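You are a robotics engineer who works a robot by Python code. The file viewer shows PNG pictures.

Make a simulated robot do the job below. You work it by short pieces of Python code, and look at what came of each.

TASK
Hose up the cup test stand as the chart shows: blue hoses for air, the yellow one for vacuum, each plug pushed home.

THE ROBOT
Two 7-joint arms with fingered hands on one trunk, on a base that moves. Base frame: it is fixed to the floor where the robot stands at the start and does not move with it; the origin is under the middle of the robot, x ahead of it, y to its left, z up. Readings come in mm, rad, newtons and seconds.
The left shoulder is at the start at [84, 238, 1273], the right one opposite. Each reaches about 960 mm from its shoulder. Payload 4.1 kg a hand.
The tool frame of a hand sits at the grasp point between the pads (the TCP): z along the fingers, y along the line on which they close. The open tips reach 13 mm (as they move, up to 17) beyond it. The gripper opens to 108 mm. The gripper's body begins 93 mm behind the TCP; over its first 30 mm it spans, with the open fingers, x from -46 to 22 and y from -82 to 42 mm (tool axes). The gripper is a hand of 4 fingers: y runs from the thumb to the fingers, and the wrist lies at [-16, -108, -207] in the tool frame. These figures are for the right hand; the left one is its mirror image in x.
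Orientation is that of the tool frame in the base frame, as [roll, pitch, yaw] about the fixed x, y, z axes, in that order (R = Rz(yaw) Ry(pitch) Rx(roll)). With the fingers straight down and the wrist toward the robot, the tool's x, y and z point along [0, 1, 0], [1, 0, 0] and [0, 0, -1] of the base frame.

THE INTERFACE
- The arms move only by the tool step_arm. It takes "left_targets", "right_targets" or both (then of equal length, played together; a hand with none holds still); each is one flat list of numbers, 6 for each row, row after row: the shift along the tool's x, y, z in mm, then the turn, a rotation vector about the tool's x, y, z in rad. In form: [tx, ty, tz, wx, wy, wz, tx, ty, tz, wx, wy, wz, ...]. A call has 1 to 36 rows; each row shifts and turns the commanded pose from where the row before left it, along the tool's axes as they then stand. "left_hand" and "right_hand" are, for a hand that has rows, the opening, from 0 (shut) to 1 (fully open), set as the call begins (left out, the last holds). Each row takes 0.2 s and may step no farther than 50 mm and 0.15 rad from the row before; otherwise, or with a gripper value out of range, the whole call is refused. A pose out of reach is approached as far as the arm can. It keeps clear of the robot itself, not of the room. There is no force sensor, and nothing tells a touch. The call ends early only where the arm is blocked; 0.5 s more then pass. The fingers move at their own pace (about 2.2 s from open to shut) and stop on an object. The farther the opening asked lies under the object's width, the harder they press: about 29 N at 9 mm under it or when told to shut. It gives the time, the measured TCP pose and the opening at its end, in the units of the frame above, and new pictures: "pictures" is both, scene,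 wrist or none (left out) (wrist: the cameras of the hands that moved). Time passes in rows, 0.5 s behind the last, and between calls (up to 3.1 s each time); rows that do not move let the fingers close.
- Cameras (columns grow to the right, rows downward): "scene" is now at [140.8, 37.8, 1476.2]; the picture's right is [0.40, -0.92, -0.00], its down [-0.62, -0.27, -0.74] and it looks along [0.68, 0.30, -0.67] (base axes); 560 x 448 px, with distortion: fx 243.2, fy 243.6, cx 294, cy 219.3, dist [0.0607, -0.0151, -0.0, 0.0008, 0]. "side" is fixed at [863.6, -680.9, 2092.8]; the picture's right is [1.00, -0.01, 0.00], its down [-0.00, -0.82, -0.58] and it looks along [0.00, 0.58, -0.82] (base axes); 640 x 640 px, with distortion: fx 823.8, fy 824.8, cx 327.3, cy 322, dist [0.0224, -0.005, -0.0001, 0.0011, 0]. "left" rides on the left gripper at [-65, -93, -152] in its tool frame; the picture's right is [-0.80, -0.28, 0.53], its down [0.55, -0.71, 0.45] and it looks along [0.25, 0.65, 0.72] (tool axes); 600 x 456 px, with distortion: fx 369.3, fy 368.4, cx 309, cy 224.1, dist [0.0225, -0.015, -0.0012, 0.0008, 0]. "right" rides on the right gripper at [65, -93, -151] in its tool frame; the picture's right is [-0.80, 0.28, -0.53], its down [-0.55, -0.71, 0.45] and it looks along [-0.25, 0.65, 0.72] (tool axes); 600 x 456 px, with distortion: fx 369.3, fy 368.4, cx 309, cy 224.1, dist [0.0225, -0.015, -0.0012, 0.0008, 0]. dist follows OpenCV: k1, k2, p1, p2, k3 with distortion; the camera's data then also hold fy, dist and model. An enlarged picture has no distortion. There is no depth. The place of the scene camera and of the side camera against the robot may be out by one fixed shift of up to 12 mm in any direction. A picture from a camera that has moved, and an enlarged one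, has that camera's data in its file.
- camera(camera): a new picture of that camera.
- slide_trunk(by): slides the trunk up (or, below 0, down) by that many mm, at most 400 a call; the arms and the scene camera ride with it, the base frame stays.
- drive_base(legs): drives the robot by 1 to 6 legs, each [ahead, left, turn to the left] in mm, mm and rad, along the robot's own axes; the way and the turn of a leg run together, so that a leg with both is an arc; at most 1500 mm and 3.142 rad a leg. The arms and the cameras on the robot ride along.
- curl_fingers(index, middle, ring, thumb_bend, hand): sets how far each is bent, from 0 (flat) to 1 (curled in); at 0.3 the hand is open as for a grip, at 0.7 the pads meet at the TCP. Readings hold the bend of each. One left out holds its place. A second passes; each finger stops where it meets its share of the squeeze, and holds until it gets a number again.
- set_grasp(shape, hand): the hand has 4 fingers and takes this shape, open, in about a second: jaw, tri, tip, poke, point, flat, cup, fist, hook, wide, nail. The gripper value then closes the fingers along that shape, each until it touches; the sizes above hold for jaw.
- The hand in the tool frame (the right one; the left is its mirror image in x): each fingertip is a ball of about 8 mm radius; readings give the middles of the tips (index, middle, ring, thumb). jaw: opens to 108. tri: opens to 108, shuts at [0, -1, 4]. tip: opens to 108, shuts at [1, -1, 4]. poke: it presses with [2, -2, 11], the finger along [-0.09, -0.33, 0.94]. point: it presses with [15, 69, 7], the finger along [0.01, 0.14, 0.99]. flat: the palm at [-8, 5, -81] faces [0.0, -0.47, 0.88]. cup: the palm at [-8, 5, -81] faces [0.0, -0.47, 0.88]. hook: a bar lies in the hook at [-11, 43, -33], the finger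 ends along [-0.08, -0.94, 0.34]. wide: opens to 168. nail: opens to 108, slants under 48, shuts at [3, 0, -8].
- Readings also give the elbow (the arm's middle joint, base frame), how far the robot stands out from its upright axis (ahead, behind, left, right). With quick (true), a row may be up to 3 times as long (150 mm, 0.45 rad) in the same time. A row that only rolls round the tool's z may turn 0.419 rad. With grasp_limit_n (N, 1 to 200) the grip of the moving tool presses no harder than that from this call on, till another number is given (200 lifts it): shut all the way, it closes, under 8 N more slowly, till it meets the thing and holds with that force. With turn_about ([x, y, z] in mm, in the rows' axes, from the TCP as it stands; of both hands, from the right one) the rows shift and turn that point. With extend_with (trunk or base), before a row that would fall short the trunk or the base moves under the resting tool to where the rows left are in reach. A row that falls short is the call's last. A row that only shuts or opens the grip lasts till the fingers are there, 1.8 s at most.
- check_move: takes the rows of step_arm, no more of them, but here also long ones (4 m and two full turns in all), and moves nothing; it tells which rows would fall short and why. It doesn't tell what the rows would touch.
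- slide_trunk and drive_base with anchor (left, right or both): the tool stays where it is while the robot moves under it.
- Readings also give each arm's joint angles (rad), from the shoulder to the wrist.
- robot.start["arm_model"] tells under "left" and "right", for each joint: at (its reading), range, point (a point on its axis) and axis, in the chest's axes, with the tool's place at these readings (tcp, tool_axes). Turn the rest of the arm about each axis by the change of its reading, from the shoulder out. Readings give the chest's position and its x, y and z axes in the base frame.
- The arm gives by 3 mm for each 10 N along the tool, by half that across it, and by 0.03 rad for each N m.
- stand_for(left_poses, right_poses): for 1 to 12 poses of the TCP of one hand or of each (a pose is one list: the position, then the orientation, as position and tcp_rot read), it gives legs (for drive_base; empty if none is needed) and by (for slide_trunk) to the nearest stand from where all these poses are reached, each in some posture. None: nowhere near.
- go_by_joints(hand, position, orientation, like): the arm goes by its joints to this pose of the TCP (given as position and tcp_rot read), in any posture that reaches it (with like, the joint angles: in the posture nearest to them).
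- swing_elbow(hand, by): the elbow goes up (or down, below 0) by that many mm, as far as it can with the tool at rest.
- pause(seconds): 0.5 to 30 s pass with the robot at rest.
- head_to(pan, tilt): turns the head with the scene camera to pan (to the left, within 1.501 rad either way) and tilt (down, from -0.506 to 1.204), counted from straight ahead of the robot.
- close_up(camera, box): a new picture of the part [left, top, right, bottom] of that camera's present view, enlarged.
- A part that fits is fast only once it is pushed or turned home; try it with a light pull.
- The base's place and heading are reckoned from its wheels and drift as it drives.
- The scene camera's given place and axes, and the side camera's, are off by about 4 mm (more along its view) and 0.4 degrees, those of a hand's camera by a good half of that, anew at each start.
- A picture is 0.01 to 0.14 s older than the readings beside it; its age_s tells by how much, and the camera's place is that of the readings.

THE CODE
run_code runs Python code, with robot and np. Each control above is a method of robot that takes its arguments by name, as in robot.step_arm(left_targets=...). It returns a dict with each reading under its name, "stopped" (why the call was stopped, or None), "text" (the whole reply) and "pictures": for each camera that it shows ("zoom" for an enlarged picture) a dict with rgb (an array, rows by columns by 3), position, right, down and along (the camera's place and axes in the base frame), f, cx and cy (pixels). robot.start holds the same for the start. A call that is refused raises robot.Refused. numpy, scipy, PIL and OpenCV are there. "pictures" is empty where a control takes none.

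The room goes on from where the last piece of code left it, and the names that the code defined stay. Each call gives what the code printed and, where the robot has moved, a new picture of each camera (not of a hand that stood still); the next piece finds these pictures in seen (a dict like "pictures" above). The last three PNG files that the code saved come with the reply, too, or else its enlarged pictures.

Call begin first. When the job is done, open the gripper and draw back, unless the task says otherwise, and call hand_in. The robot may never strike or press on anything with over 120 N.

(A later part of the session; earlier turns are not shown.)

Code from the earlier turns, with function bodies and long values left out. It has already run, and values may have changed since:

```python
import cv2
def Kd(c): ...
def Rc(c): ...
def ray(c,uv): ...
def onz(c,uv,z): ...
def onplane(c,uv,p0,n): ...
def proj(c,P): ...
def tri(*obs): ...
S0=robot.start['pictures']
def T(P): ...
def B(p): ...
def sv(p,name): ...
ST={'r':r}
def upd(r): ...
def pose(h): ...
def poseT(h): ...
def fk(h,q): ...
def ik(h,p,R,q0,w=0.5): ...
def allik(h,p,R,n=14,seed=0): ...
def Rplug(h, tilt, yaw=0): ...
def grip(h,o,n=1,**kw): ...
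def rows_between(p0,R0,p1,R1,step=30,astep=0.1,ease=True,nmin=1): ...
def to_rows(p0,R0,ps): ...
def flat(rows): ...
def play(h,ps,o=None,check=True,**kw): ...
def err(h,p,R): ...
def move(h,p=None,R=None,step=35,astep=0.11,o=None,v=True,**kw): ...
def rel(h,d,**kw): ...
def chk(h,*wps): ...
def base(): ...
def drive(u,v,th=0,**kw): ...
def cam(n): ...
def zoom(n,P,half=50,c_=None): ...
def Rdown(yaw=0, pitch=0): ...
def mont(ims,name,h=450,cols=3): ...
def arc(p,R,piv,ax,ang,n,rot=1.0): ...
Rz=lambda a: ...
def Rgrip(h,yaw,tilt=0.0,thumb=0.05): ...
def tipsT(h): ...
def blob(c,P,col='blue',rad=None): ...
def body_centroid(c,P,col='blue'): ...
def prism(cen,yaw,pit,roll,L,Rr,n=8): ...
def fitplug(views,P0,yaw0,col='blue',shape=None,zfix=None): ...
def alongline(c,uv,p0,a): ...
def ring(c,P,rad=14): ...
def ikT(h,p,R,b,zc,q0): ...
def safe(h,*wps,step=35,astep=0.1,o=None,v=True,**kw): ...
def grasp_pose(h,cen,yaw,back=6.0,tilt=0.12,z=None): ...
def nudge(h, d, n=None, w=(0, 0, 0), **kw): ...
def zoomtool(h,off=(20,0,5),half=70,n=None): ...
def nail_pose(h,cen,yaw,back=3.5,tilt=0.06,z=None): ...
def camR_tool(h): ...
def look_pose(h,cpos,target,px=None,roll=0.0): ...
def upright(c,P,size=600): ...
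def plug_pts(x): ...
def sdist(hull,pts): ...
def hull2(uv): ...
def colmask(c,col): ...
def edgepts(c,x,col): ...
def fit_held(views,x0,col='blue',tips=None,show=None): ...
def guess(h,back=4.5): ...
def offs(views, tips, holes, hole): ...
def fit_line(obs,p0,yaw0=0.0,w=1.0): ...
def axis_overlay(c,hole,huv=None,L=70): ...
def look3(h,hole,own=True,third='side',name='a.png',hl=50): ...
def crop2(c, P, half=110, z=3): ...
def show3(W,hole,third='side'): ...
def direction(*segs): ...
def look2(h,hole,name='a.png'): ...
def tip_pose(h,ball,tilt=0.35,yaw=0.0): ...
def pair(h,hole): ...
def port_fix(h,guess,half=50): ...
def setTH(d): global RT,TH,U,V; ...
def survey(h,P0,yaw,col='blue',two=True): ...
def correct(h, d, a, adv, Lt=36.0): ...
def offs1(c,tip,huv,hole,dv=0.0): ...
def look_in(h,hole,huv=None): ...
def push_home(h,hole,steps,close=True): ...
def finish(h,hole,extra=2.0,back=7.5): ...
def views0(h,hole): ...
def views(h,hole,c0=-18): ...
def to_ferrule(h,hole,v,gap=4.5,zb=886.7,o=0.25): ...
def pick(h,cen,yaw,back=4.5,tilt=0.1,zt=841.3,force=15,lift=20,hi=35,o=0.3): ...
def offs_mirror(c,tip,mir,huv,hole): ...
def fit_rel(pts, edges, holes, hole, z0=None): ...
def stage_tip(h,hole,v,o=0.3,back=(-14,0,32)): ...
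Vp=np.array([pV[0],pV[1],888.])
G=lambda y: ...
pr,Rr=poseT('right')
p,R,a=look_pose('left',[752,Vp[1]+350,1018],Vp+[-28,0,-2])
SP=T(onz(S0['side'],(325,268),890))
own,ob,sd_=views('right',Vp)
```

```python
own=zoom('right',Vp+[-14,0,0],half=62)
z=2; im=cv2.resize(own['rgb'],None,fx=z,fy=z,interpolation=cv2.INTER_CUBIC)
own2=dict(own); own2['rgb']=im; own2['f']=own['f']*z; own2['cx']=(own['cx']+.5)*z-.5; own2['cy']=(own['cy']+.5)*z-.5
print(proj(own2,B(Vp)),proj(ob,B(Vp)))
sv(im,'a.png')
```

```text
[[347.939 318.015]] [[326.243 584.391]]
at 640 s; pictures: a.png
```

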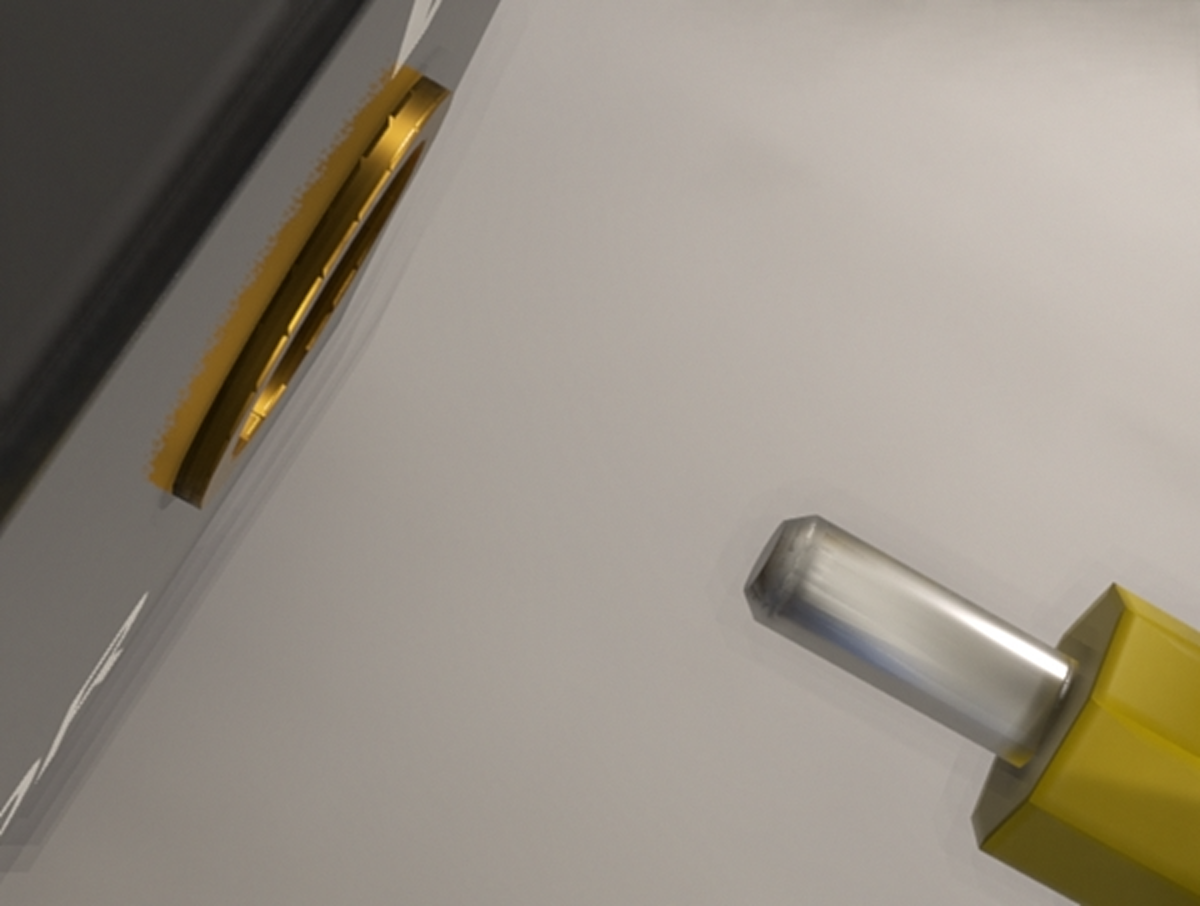

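```python
dd,aa=fit_rel([(own2,0,(764,557)),(own2,16.1,(1044,712)),(ob,0,(563,478)),(ob,51.8,(1138,240))],
  [(own2,(1072,660),(818,516)),(own2,(1020,765),(757,620)),(ob,(695,389),(565,443)),(ob,(725,455),(585,508))],
  [(own2,(296,283)),(ob,(316,592))],Vp)
```

```text
tip-hole [-25.23   0.86   0.74] yaw -0.030 pitch 0.012 sd [0.103 0.232 0.216 0.01  0.006] res [-0.35 -0.37 -0.37  0.32 -0.25  0.02  0.61 -0.54  0.44  0.54 -0.08 -0.37]
at 640 s; pictures: none, as the robot has not moved
```

```python
correct('right',dd,aa,10); nudge('right',[8,0,0],n=3)
print(poseT('right')[0])
def views2(h,hole,c0=-10):
    oth='left' if h=='right' else 'right'
    def up(c_,z=2):
        o=dict(c_); o['rgb']=cv2.resize(c_['rgb'],None,fx=z,fy=z,interpolation=cv2.INTER_CUBIC); o['f']=c_['f']*z; o['cx']=(c_['cx']+.5)*z-.5; o['cy']=(c_['cy']+.5)*z-.5; return o
    a=up(zoom(h,hole+[c0,0,0],half=50)); b=up(zoom(oth,hole+[-24,0,0],half=50))
    sv(a['rgb'],'a.png'); sv(b['rgb'],'b.png'); return a,b
own2,ob=views2('right',Vp)
sd_=crop2(zoom('side',SP,half=54),SP,half=75,z=4); sv(sd_['rgb'],'c.png')
```

```text
corr [10.   -1.92 -0.32] [-0.     0.012  0.03 ]
[881.078 -56.815 876.5  ]
at 642 s; pictures: scene, right, side, a.png, b.png, c.png
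```

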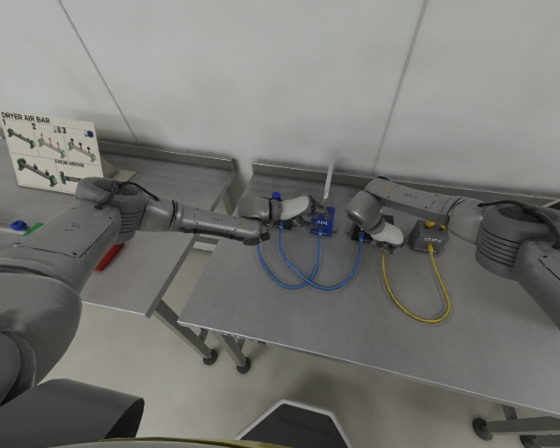

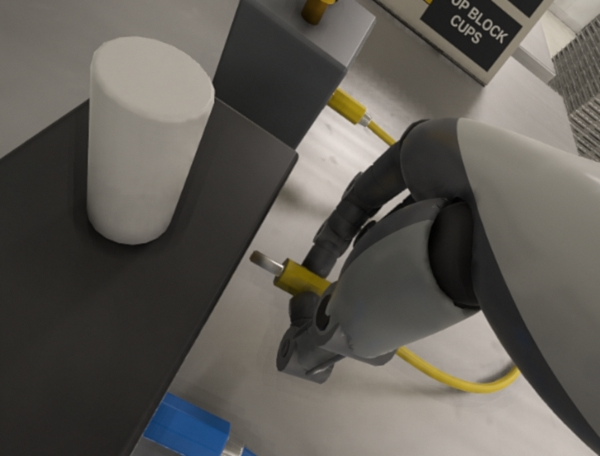

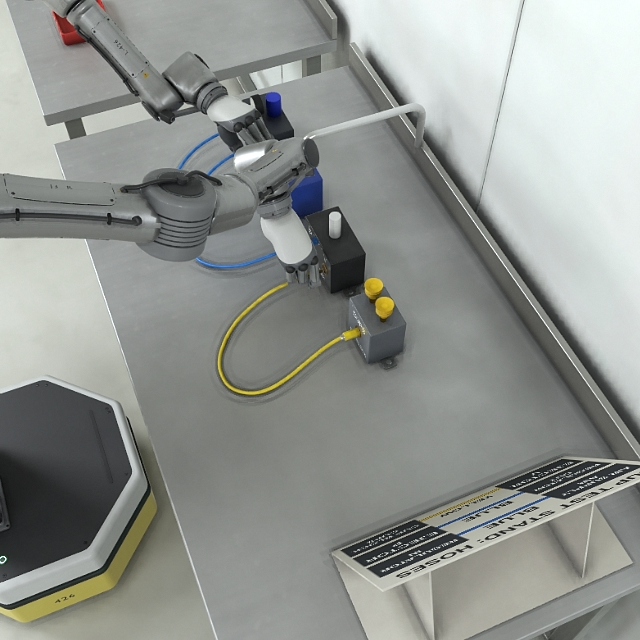

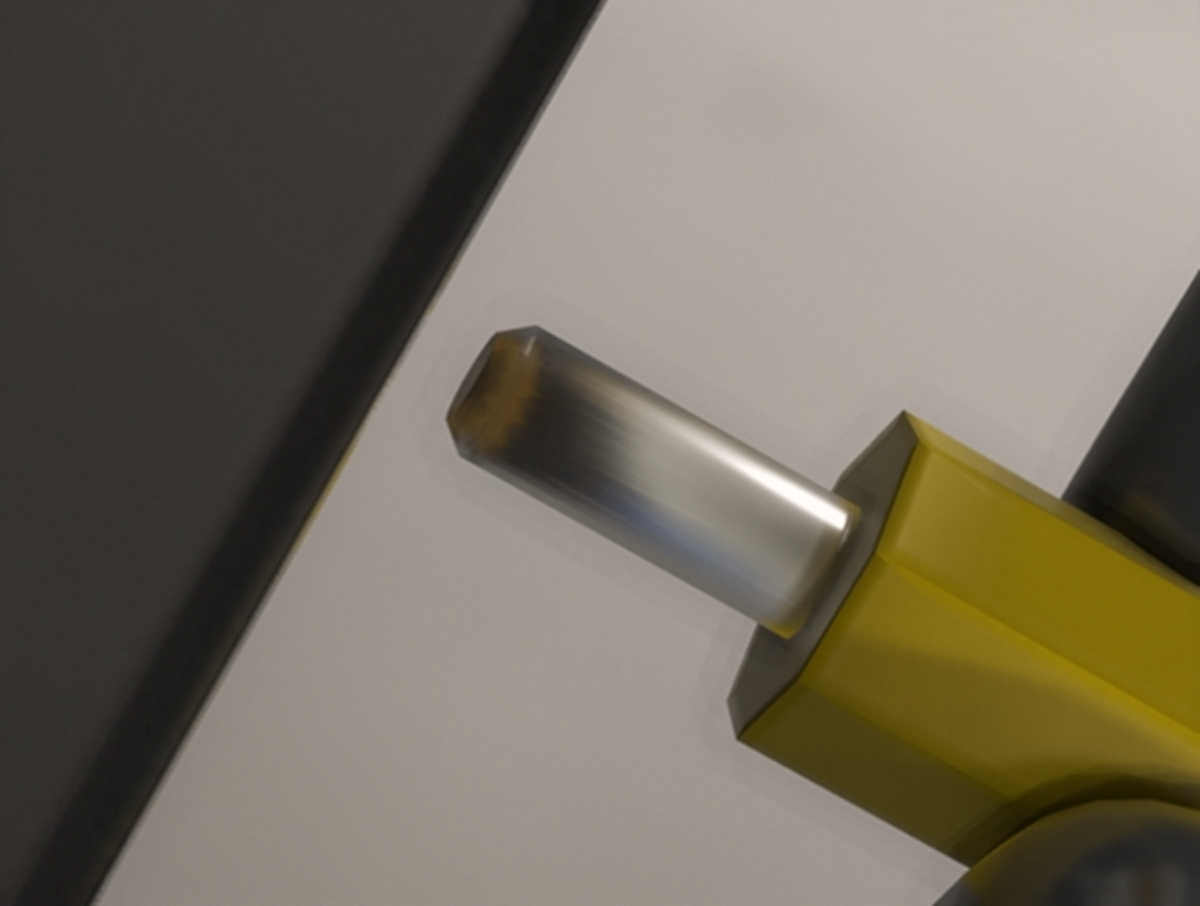

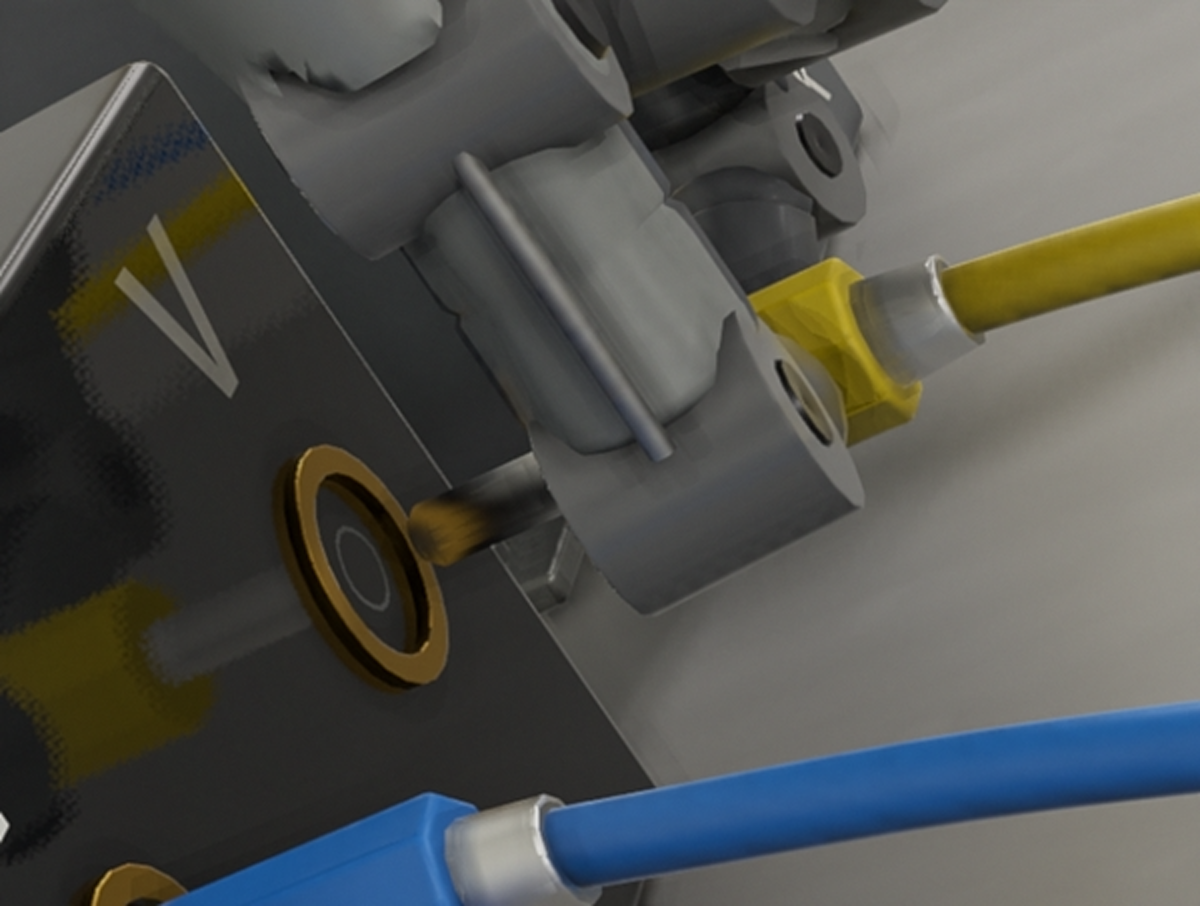

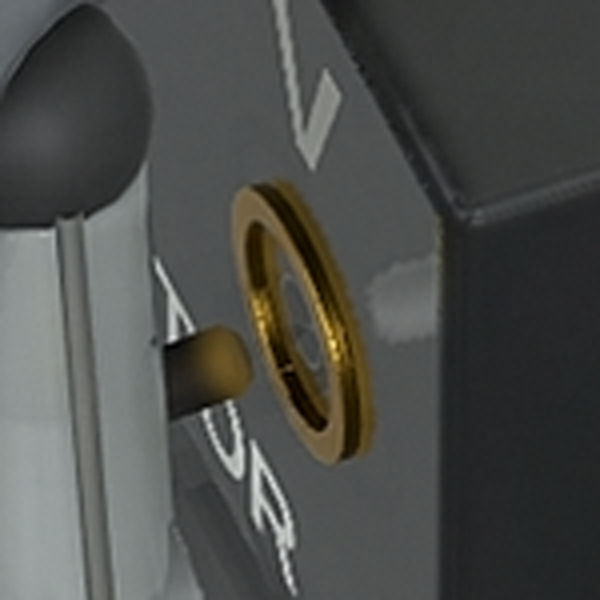

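```python
d=offs([ob,sd_],[(418,538),(243,358)],[(362,568),(303,322)],Vp)
d2=offs([ob,sd_],[(420,537),(240,359)],[(362,568),(303,322)],Vp)
```

```text
tip-hole [-5.72 -1.18 -0.06] res [ 0.2  -0.02  0.15 -0.16]
tip-hole [-5.96 -1.16 -0.05] res [ 0.23 -0.02  0.17 -0.18]
at 642 s; pictures: none, as the robot has not moved
```

```python
nudge('right',[1,0.8,0],n=2); print(poseT('right')[0])
print(nudge('right',[8,0,0],n=5))
o1=zoomtool('right',off=(10,0,-8)); b1=zoom('left',Vp+[-24,0,0],half=50)
s1=crop2(zoom('side',SP,half=54),SP,half=75,z=3)
mont([o1,b1,s1],'a.png',h=450)
```

```text
[880.229 -55.092 877.1  ]
[889.315 -55.264 876.7  ]
at 645 s; pictures: scene, right, side, a.png
```

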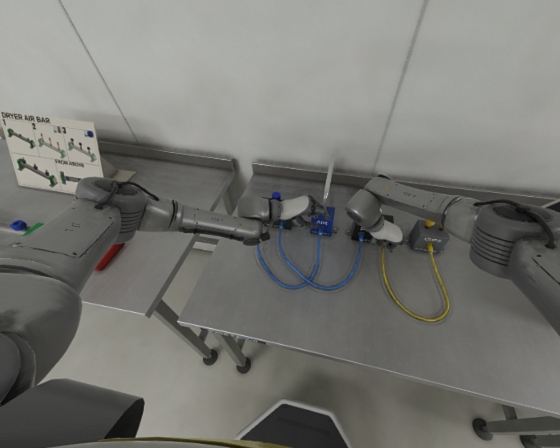

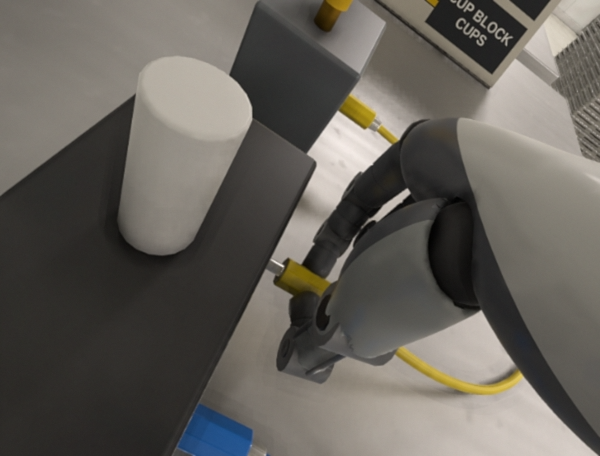

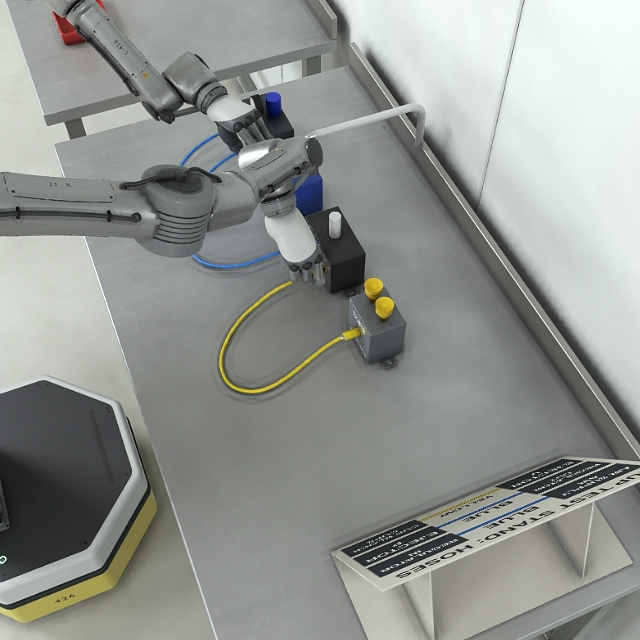

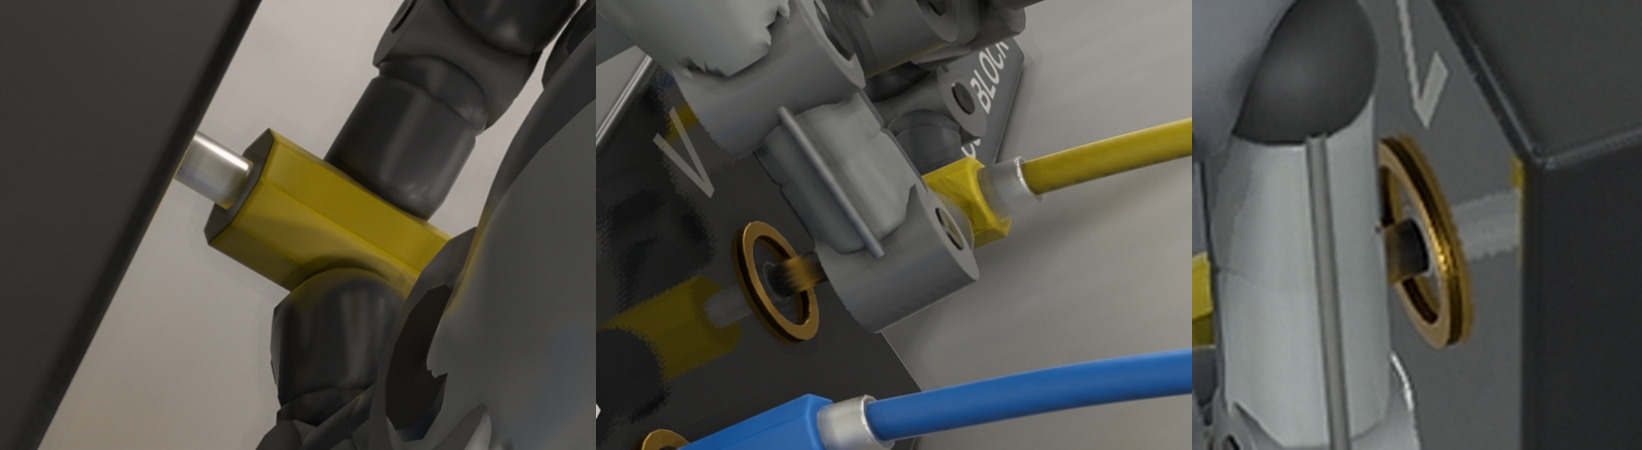

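```python
print(nudge('right',[5,0,0],n=4))
o0=zoomtool('right',off=(10,0,-8))
print(nudge('right',[4,0,0],n=3))
o1=zoomtool('right',off=(10,0,-8)); b1=zoom('left',Vp+[-24,0,0],half=50)
mont([o0,o1,b1],'a.png',h=450)
```

```text
[893.689 -54.885 876.4  ]
[896.852 -56.147 876.4  ]
at 647 s; pictures: scene, right, side, a.png
```

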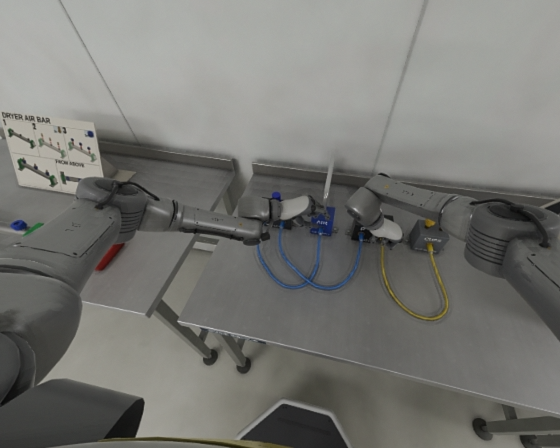

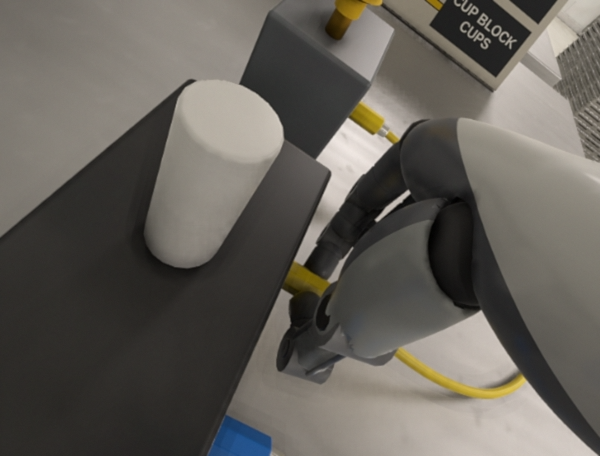

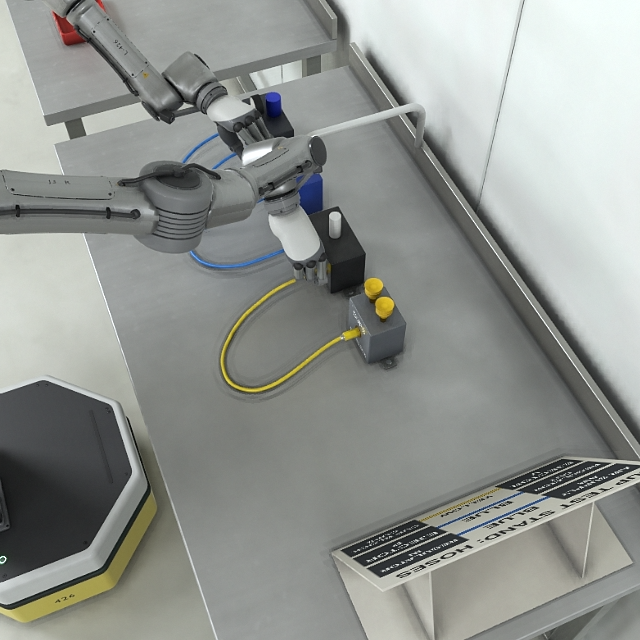

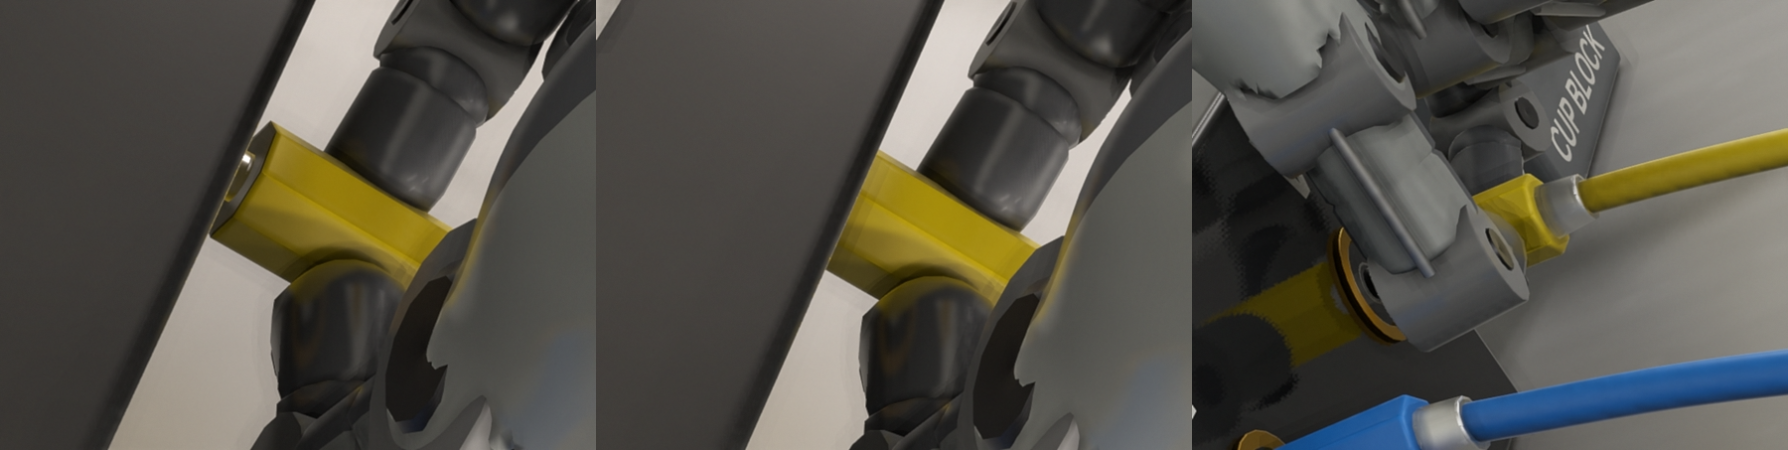

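```python
print(nudge('right',[2,0,0],n=2))
own,ob=stage_tip('right',Vp,-55.3,o=0.25)
```

```text
[897.611 -54.294 877.   ]
at 657 s; pictures: scene, right, side, a.png
```

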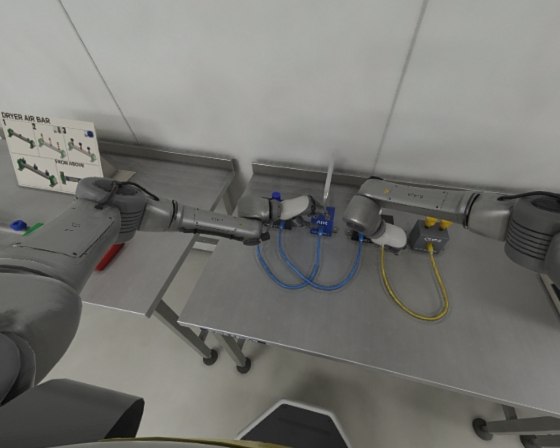

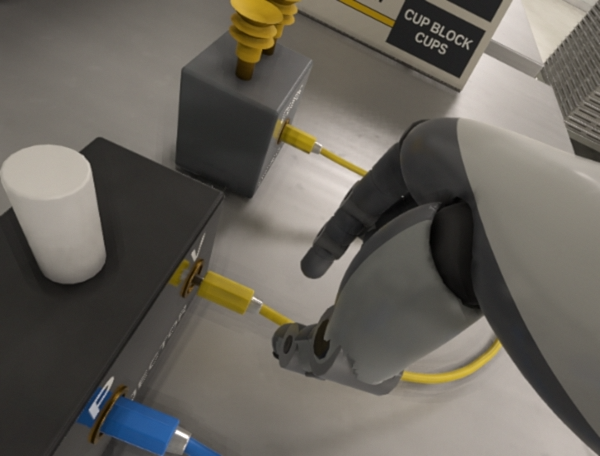

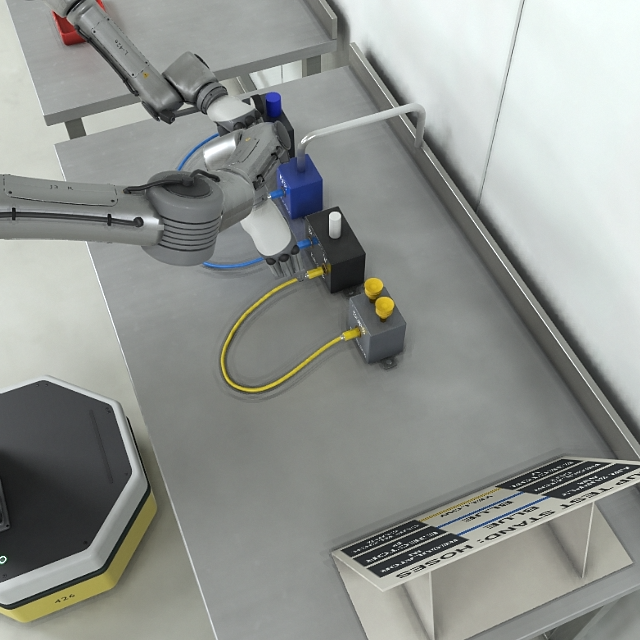

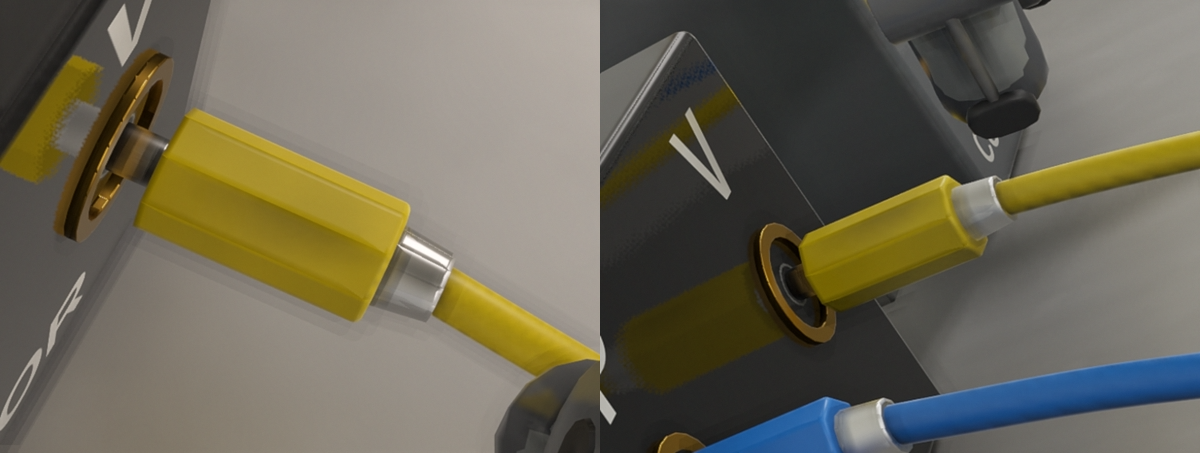

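```python
d=offs([own,ob],[(441,288),(404,198)],[(112,143),(192,284)],Vp)
print(proj(own,B(Vp)))
tp_,tR=tip_pose('right',[Vp[0]+d[0]+0.5,-55.3+d[1],886.5+d[2]-0.7],tilt=0.25)
r=safe('right',(tp_+[-4,0,14],tR),step=8,v=False)
r=safe('right',(tp_+[0,0,5],tR),step=6,v=False)
e,_=err('right',tp_+[0,0,5],tR); print(e); nudge('right',np.array([0,0,-5])+0.6*e,n=2)
print(tipsT('right')[[0,3]],poseT('right')[0],tp_)
i0=pair('right',Vp); sv(i0,'a.png')
```

```text
tip-hole [-40.99  -0.46  -1.3 ] res [-0.47  0.03  0.28 -0.33]
[[123.48 149.61]]
[0.748 0.997 0.869]
[[877.656 -78.796 884.222]
 [877.325 -33.605 883.088]] [877.394 -56.193 887.5  ] [877.898 -56.186 887.969]
at 660 s; pictures: scene, right, side, a.png
```

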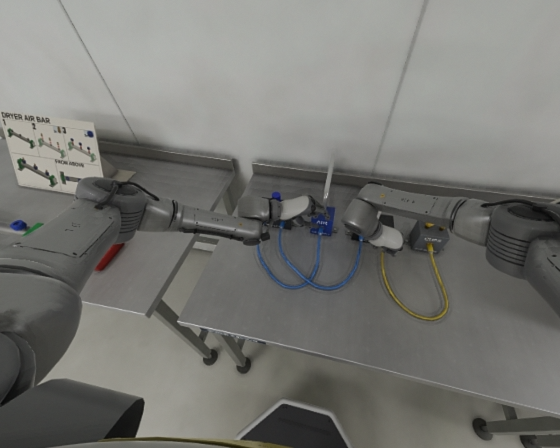

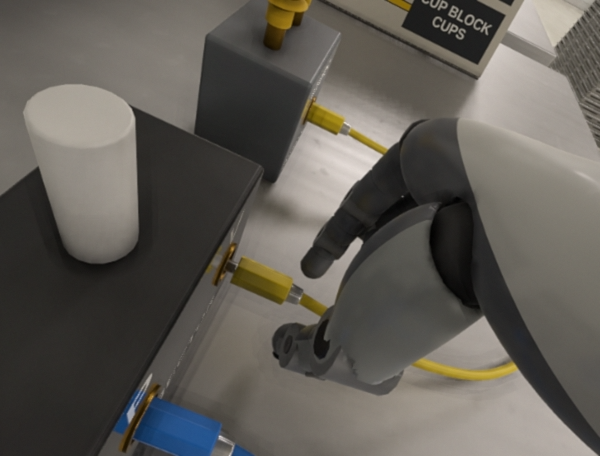

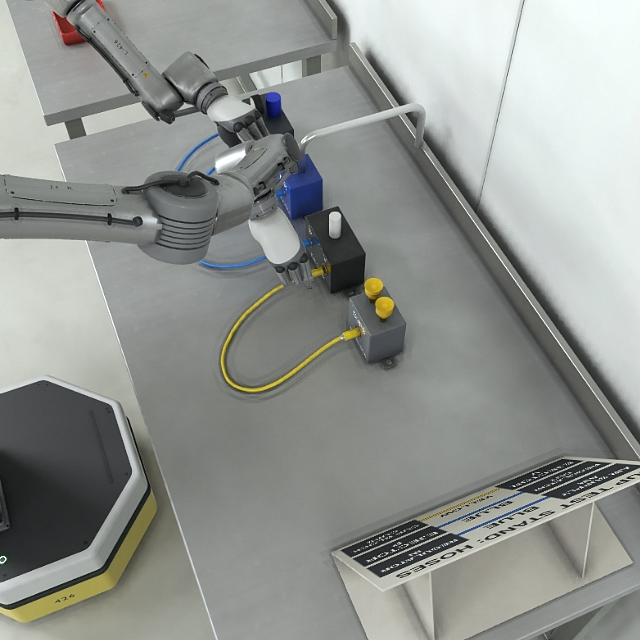

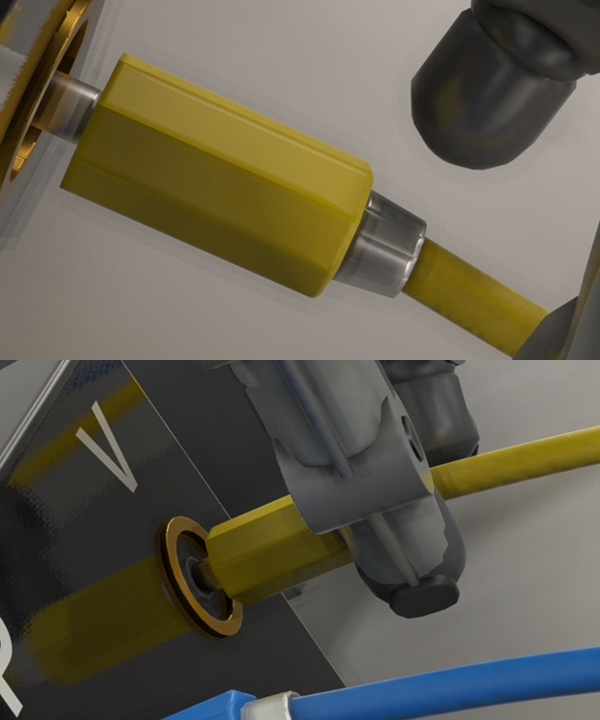

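```python
print(nudge('right',[2,0,0.8],n=2))
r=grip('right',0.0,grasp_limit_n=16); r=upd(robot.pause(seconds=0.5))
nudge('right',[0.5,-d[1],-d[2]*0.6],n=2)
push_home('right',Vp,[5],close=False)
```

```text
[881.528 -55.148 889.   ]
2.6 [ 0.6  8.9  4.   1.2 -8.8  2.7] [880.056 -53.575 890.5  ]
5 [880.812 -53.377 889.6  ] 2.6 [ 1.3  9.2  5.   1.2 -8.8  2.7]
at 666 s; pictures: scene, right, side, a.png
```

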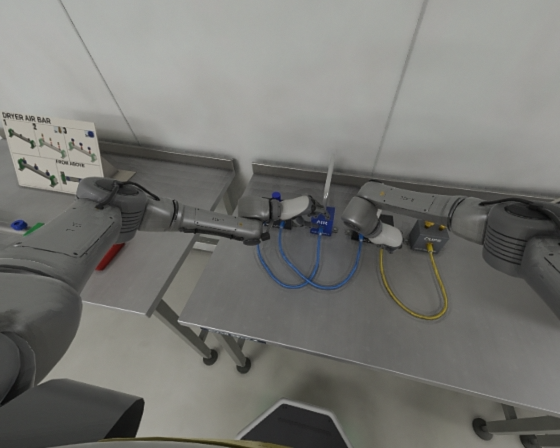

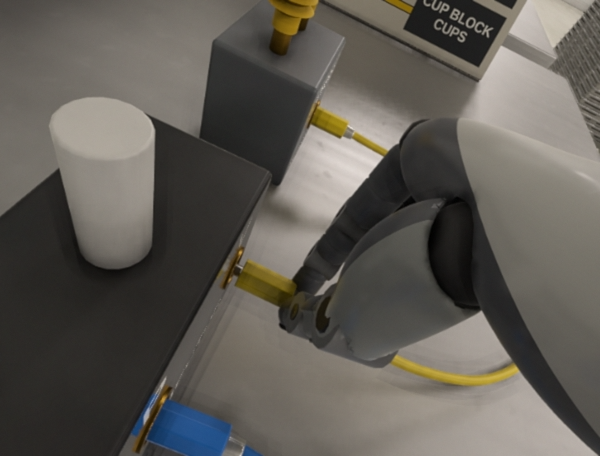

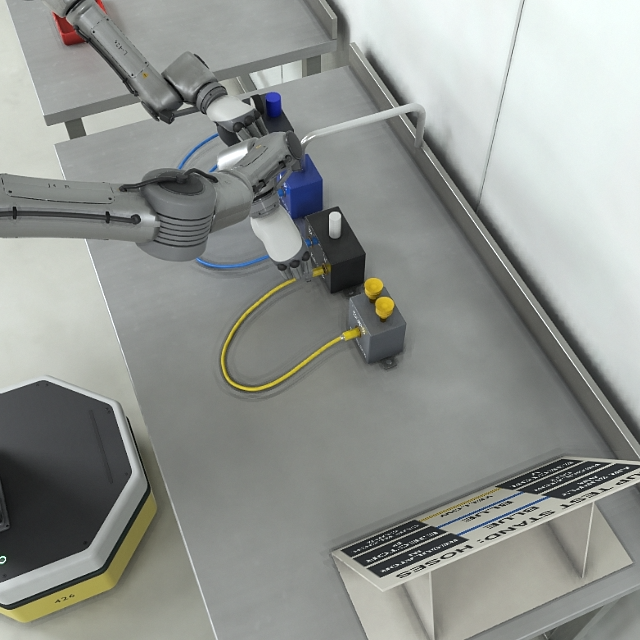

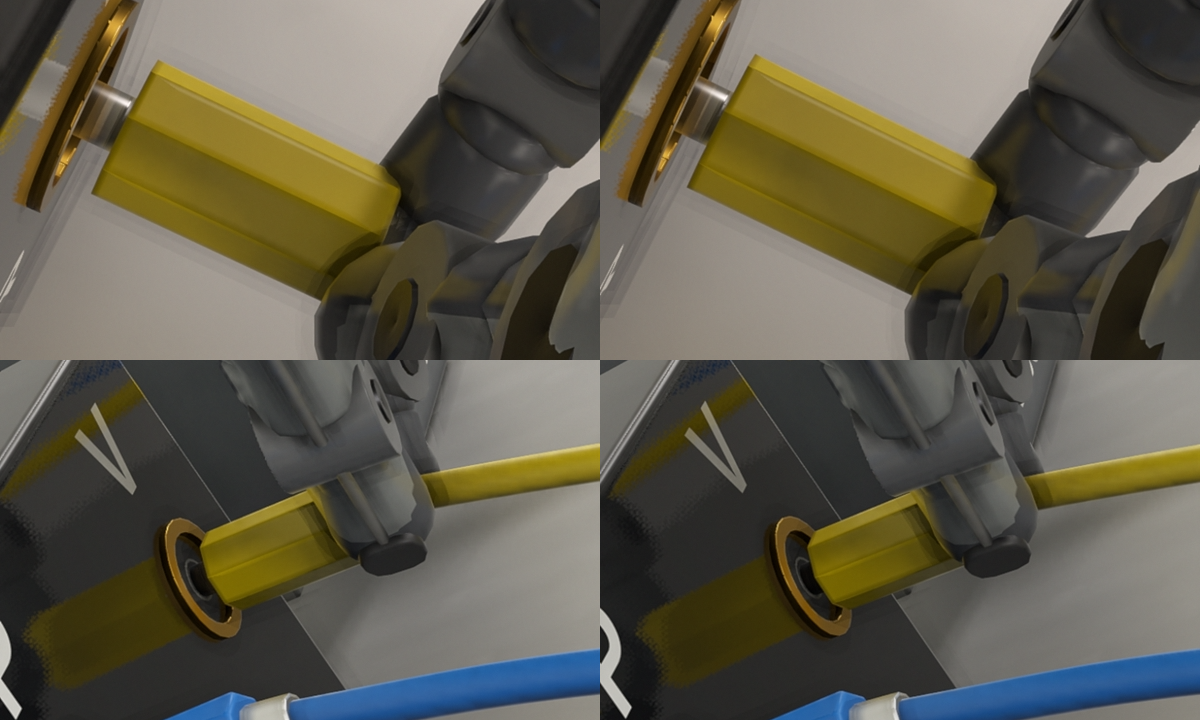

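```python
push_home('right',Vp,[4],close=False)
```

```text
2.6 [ 1.3  9.2  5.   1.2 -8.8  2.7] [880.945 -53.329 889.6  ]
4 [885.263 -54.249 889.   ] 2.6 [ 1.3  9.2  5.   1.2 -8.8  2.7]
at 667 s; pictures: scene, right, side, a.png
```

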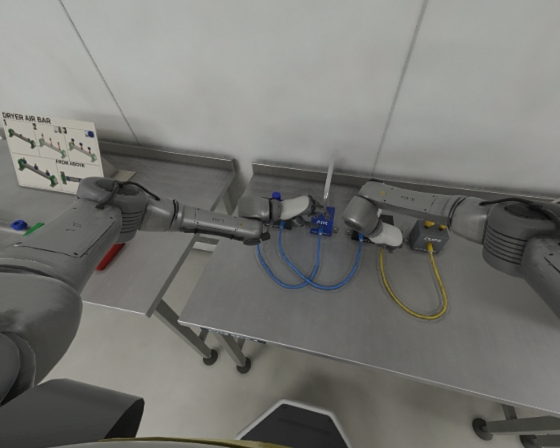

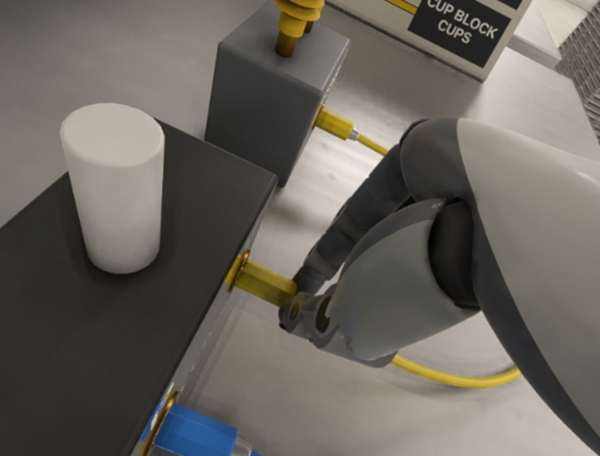

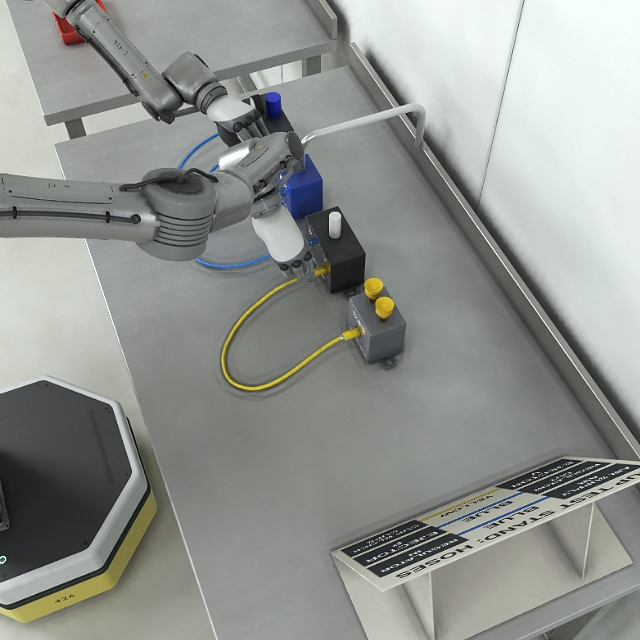

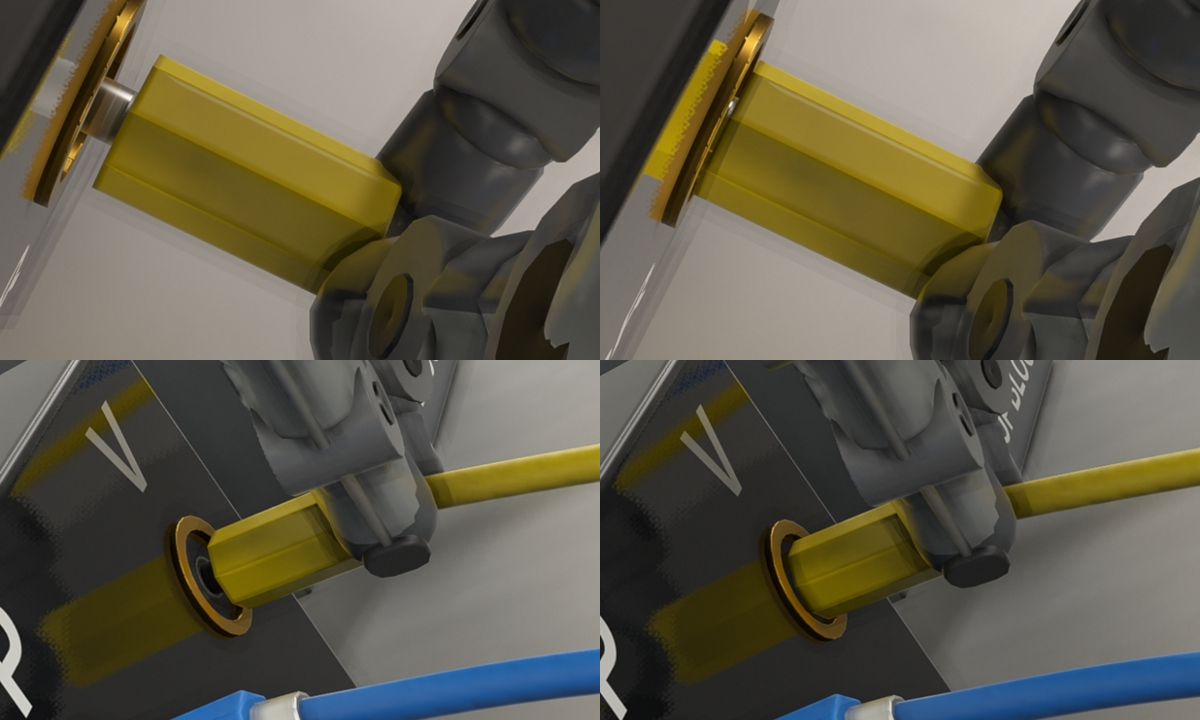

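```python
finish('right',Vp,extra=2.5,back=8.0)
```

```text
[887.062 -54.65  889.8  ]
[883.528 -54.65  889.7  ]
at 673 s; pictures: scene, right, side, a.png
```

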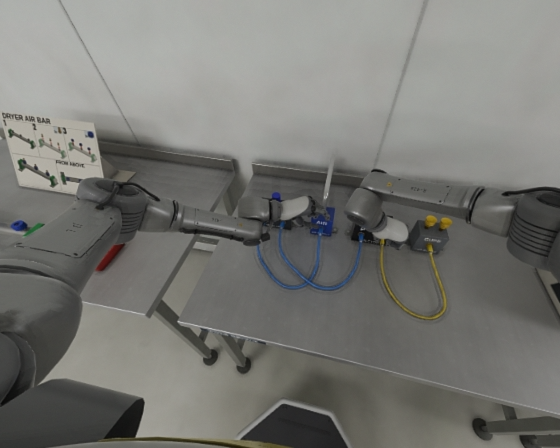

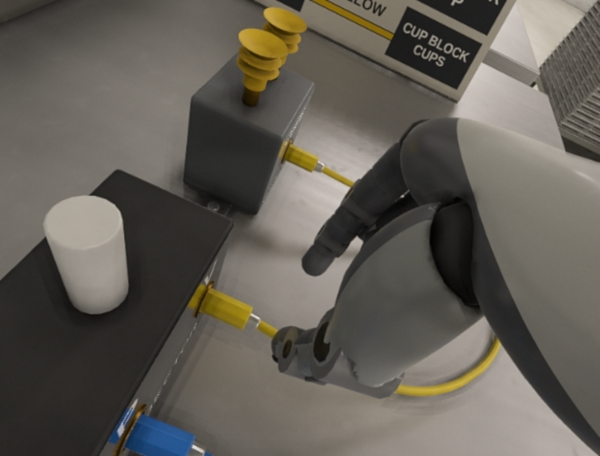

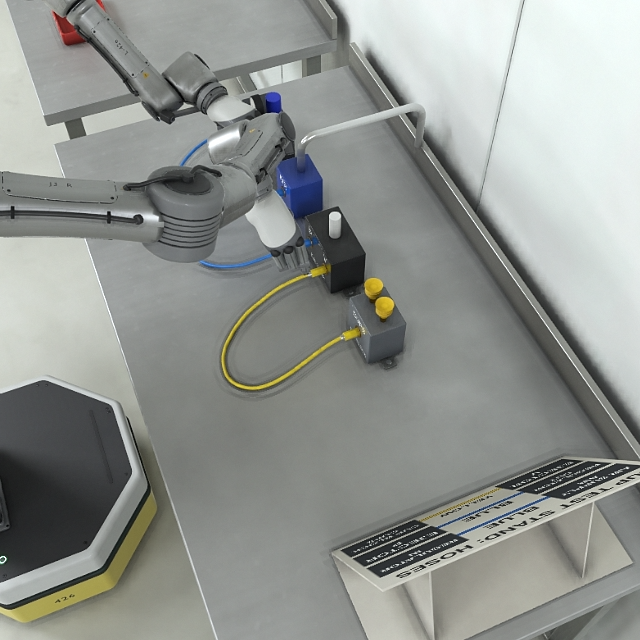

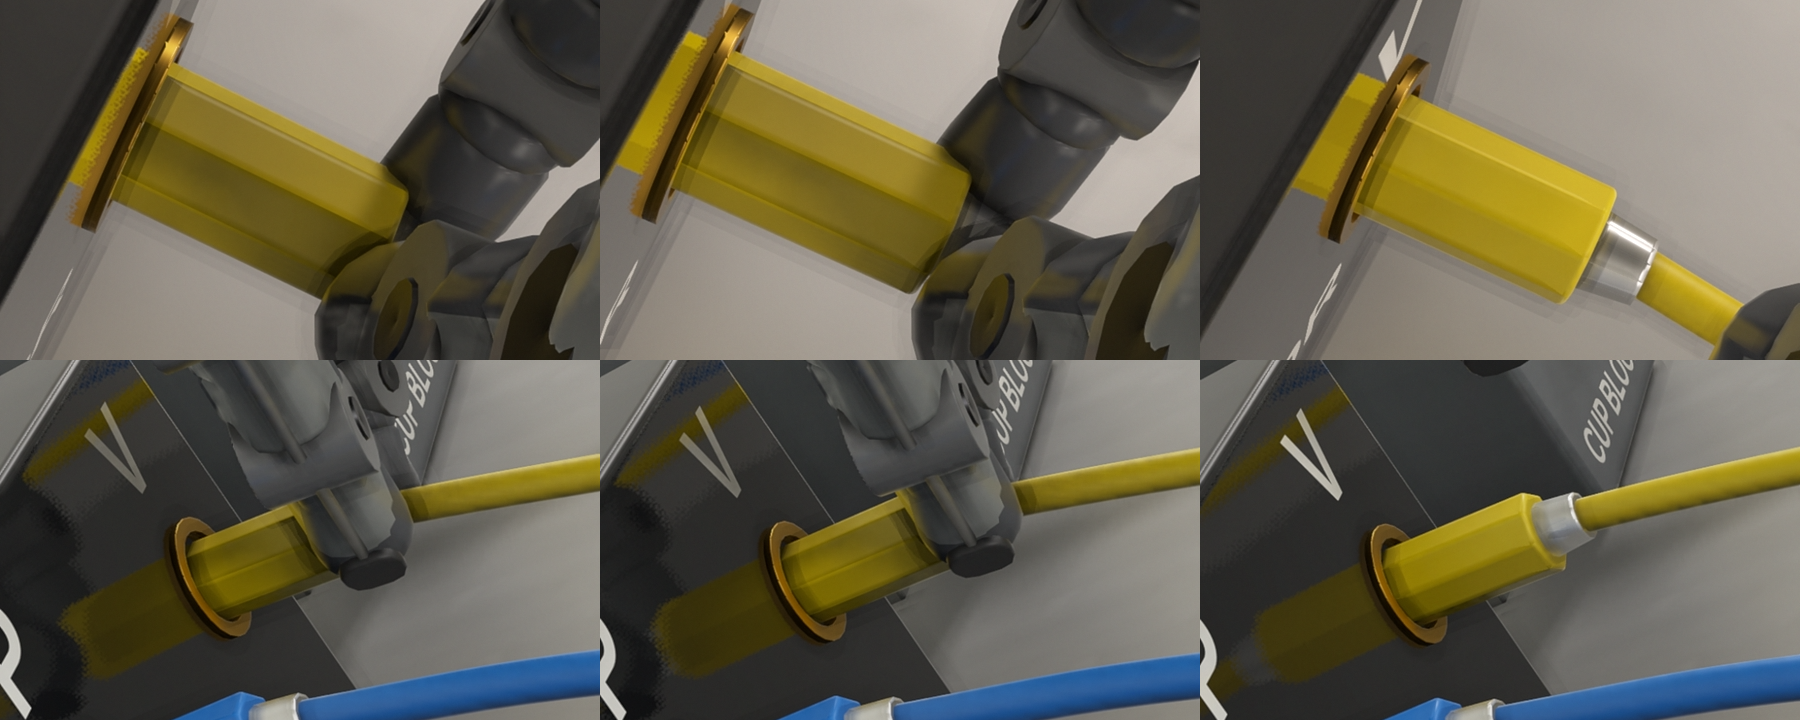

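```python
pL,RL=poseT('left'); pR,RR=poseT('right')
r=safe('left',(pL+[-15,20,35],RL),(pL+[-60,130,140],RL),([700,450,1160],Rdown(-0.5,0.4)),step=30)
r=safe('right',(pR+[-30,0,70],RR),([760,-120,1130],Rdown(0.9,0.3)),([720,-230,1190],Rdown(0.5,0.45)),step=30)
sd=cam('side')
zs=robot.close_up(camera='side',box=[120,80,440,400])['pictures']['zoom']
sv(zs['rgb'],'a.png')
```

```text
left at [ 699.5  448.2 1161.9] err [ 0.5  1.8 -1.9] [-0.001 -0.003  0.   ] q [-0.22  1.4  -0.1   2.45  0.7  -0.55  0.62] elb [ 255.  727. 1313.] gap 34.0
right at [ 717.4 -230.5 1188.7] err [2.6 0.5 1.3] [-0.001 -0.003  0.003] q [ 1.72  1.87 -2.04  2.21 -2.55  0.09 -2.06] elb [ 325. -489. 1516.] gap 33.9
at 687 s; pictures: scene, right, left, side, a.png
```

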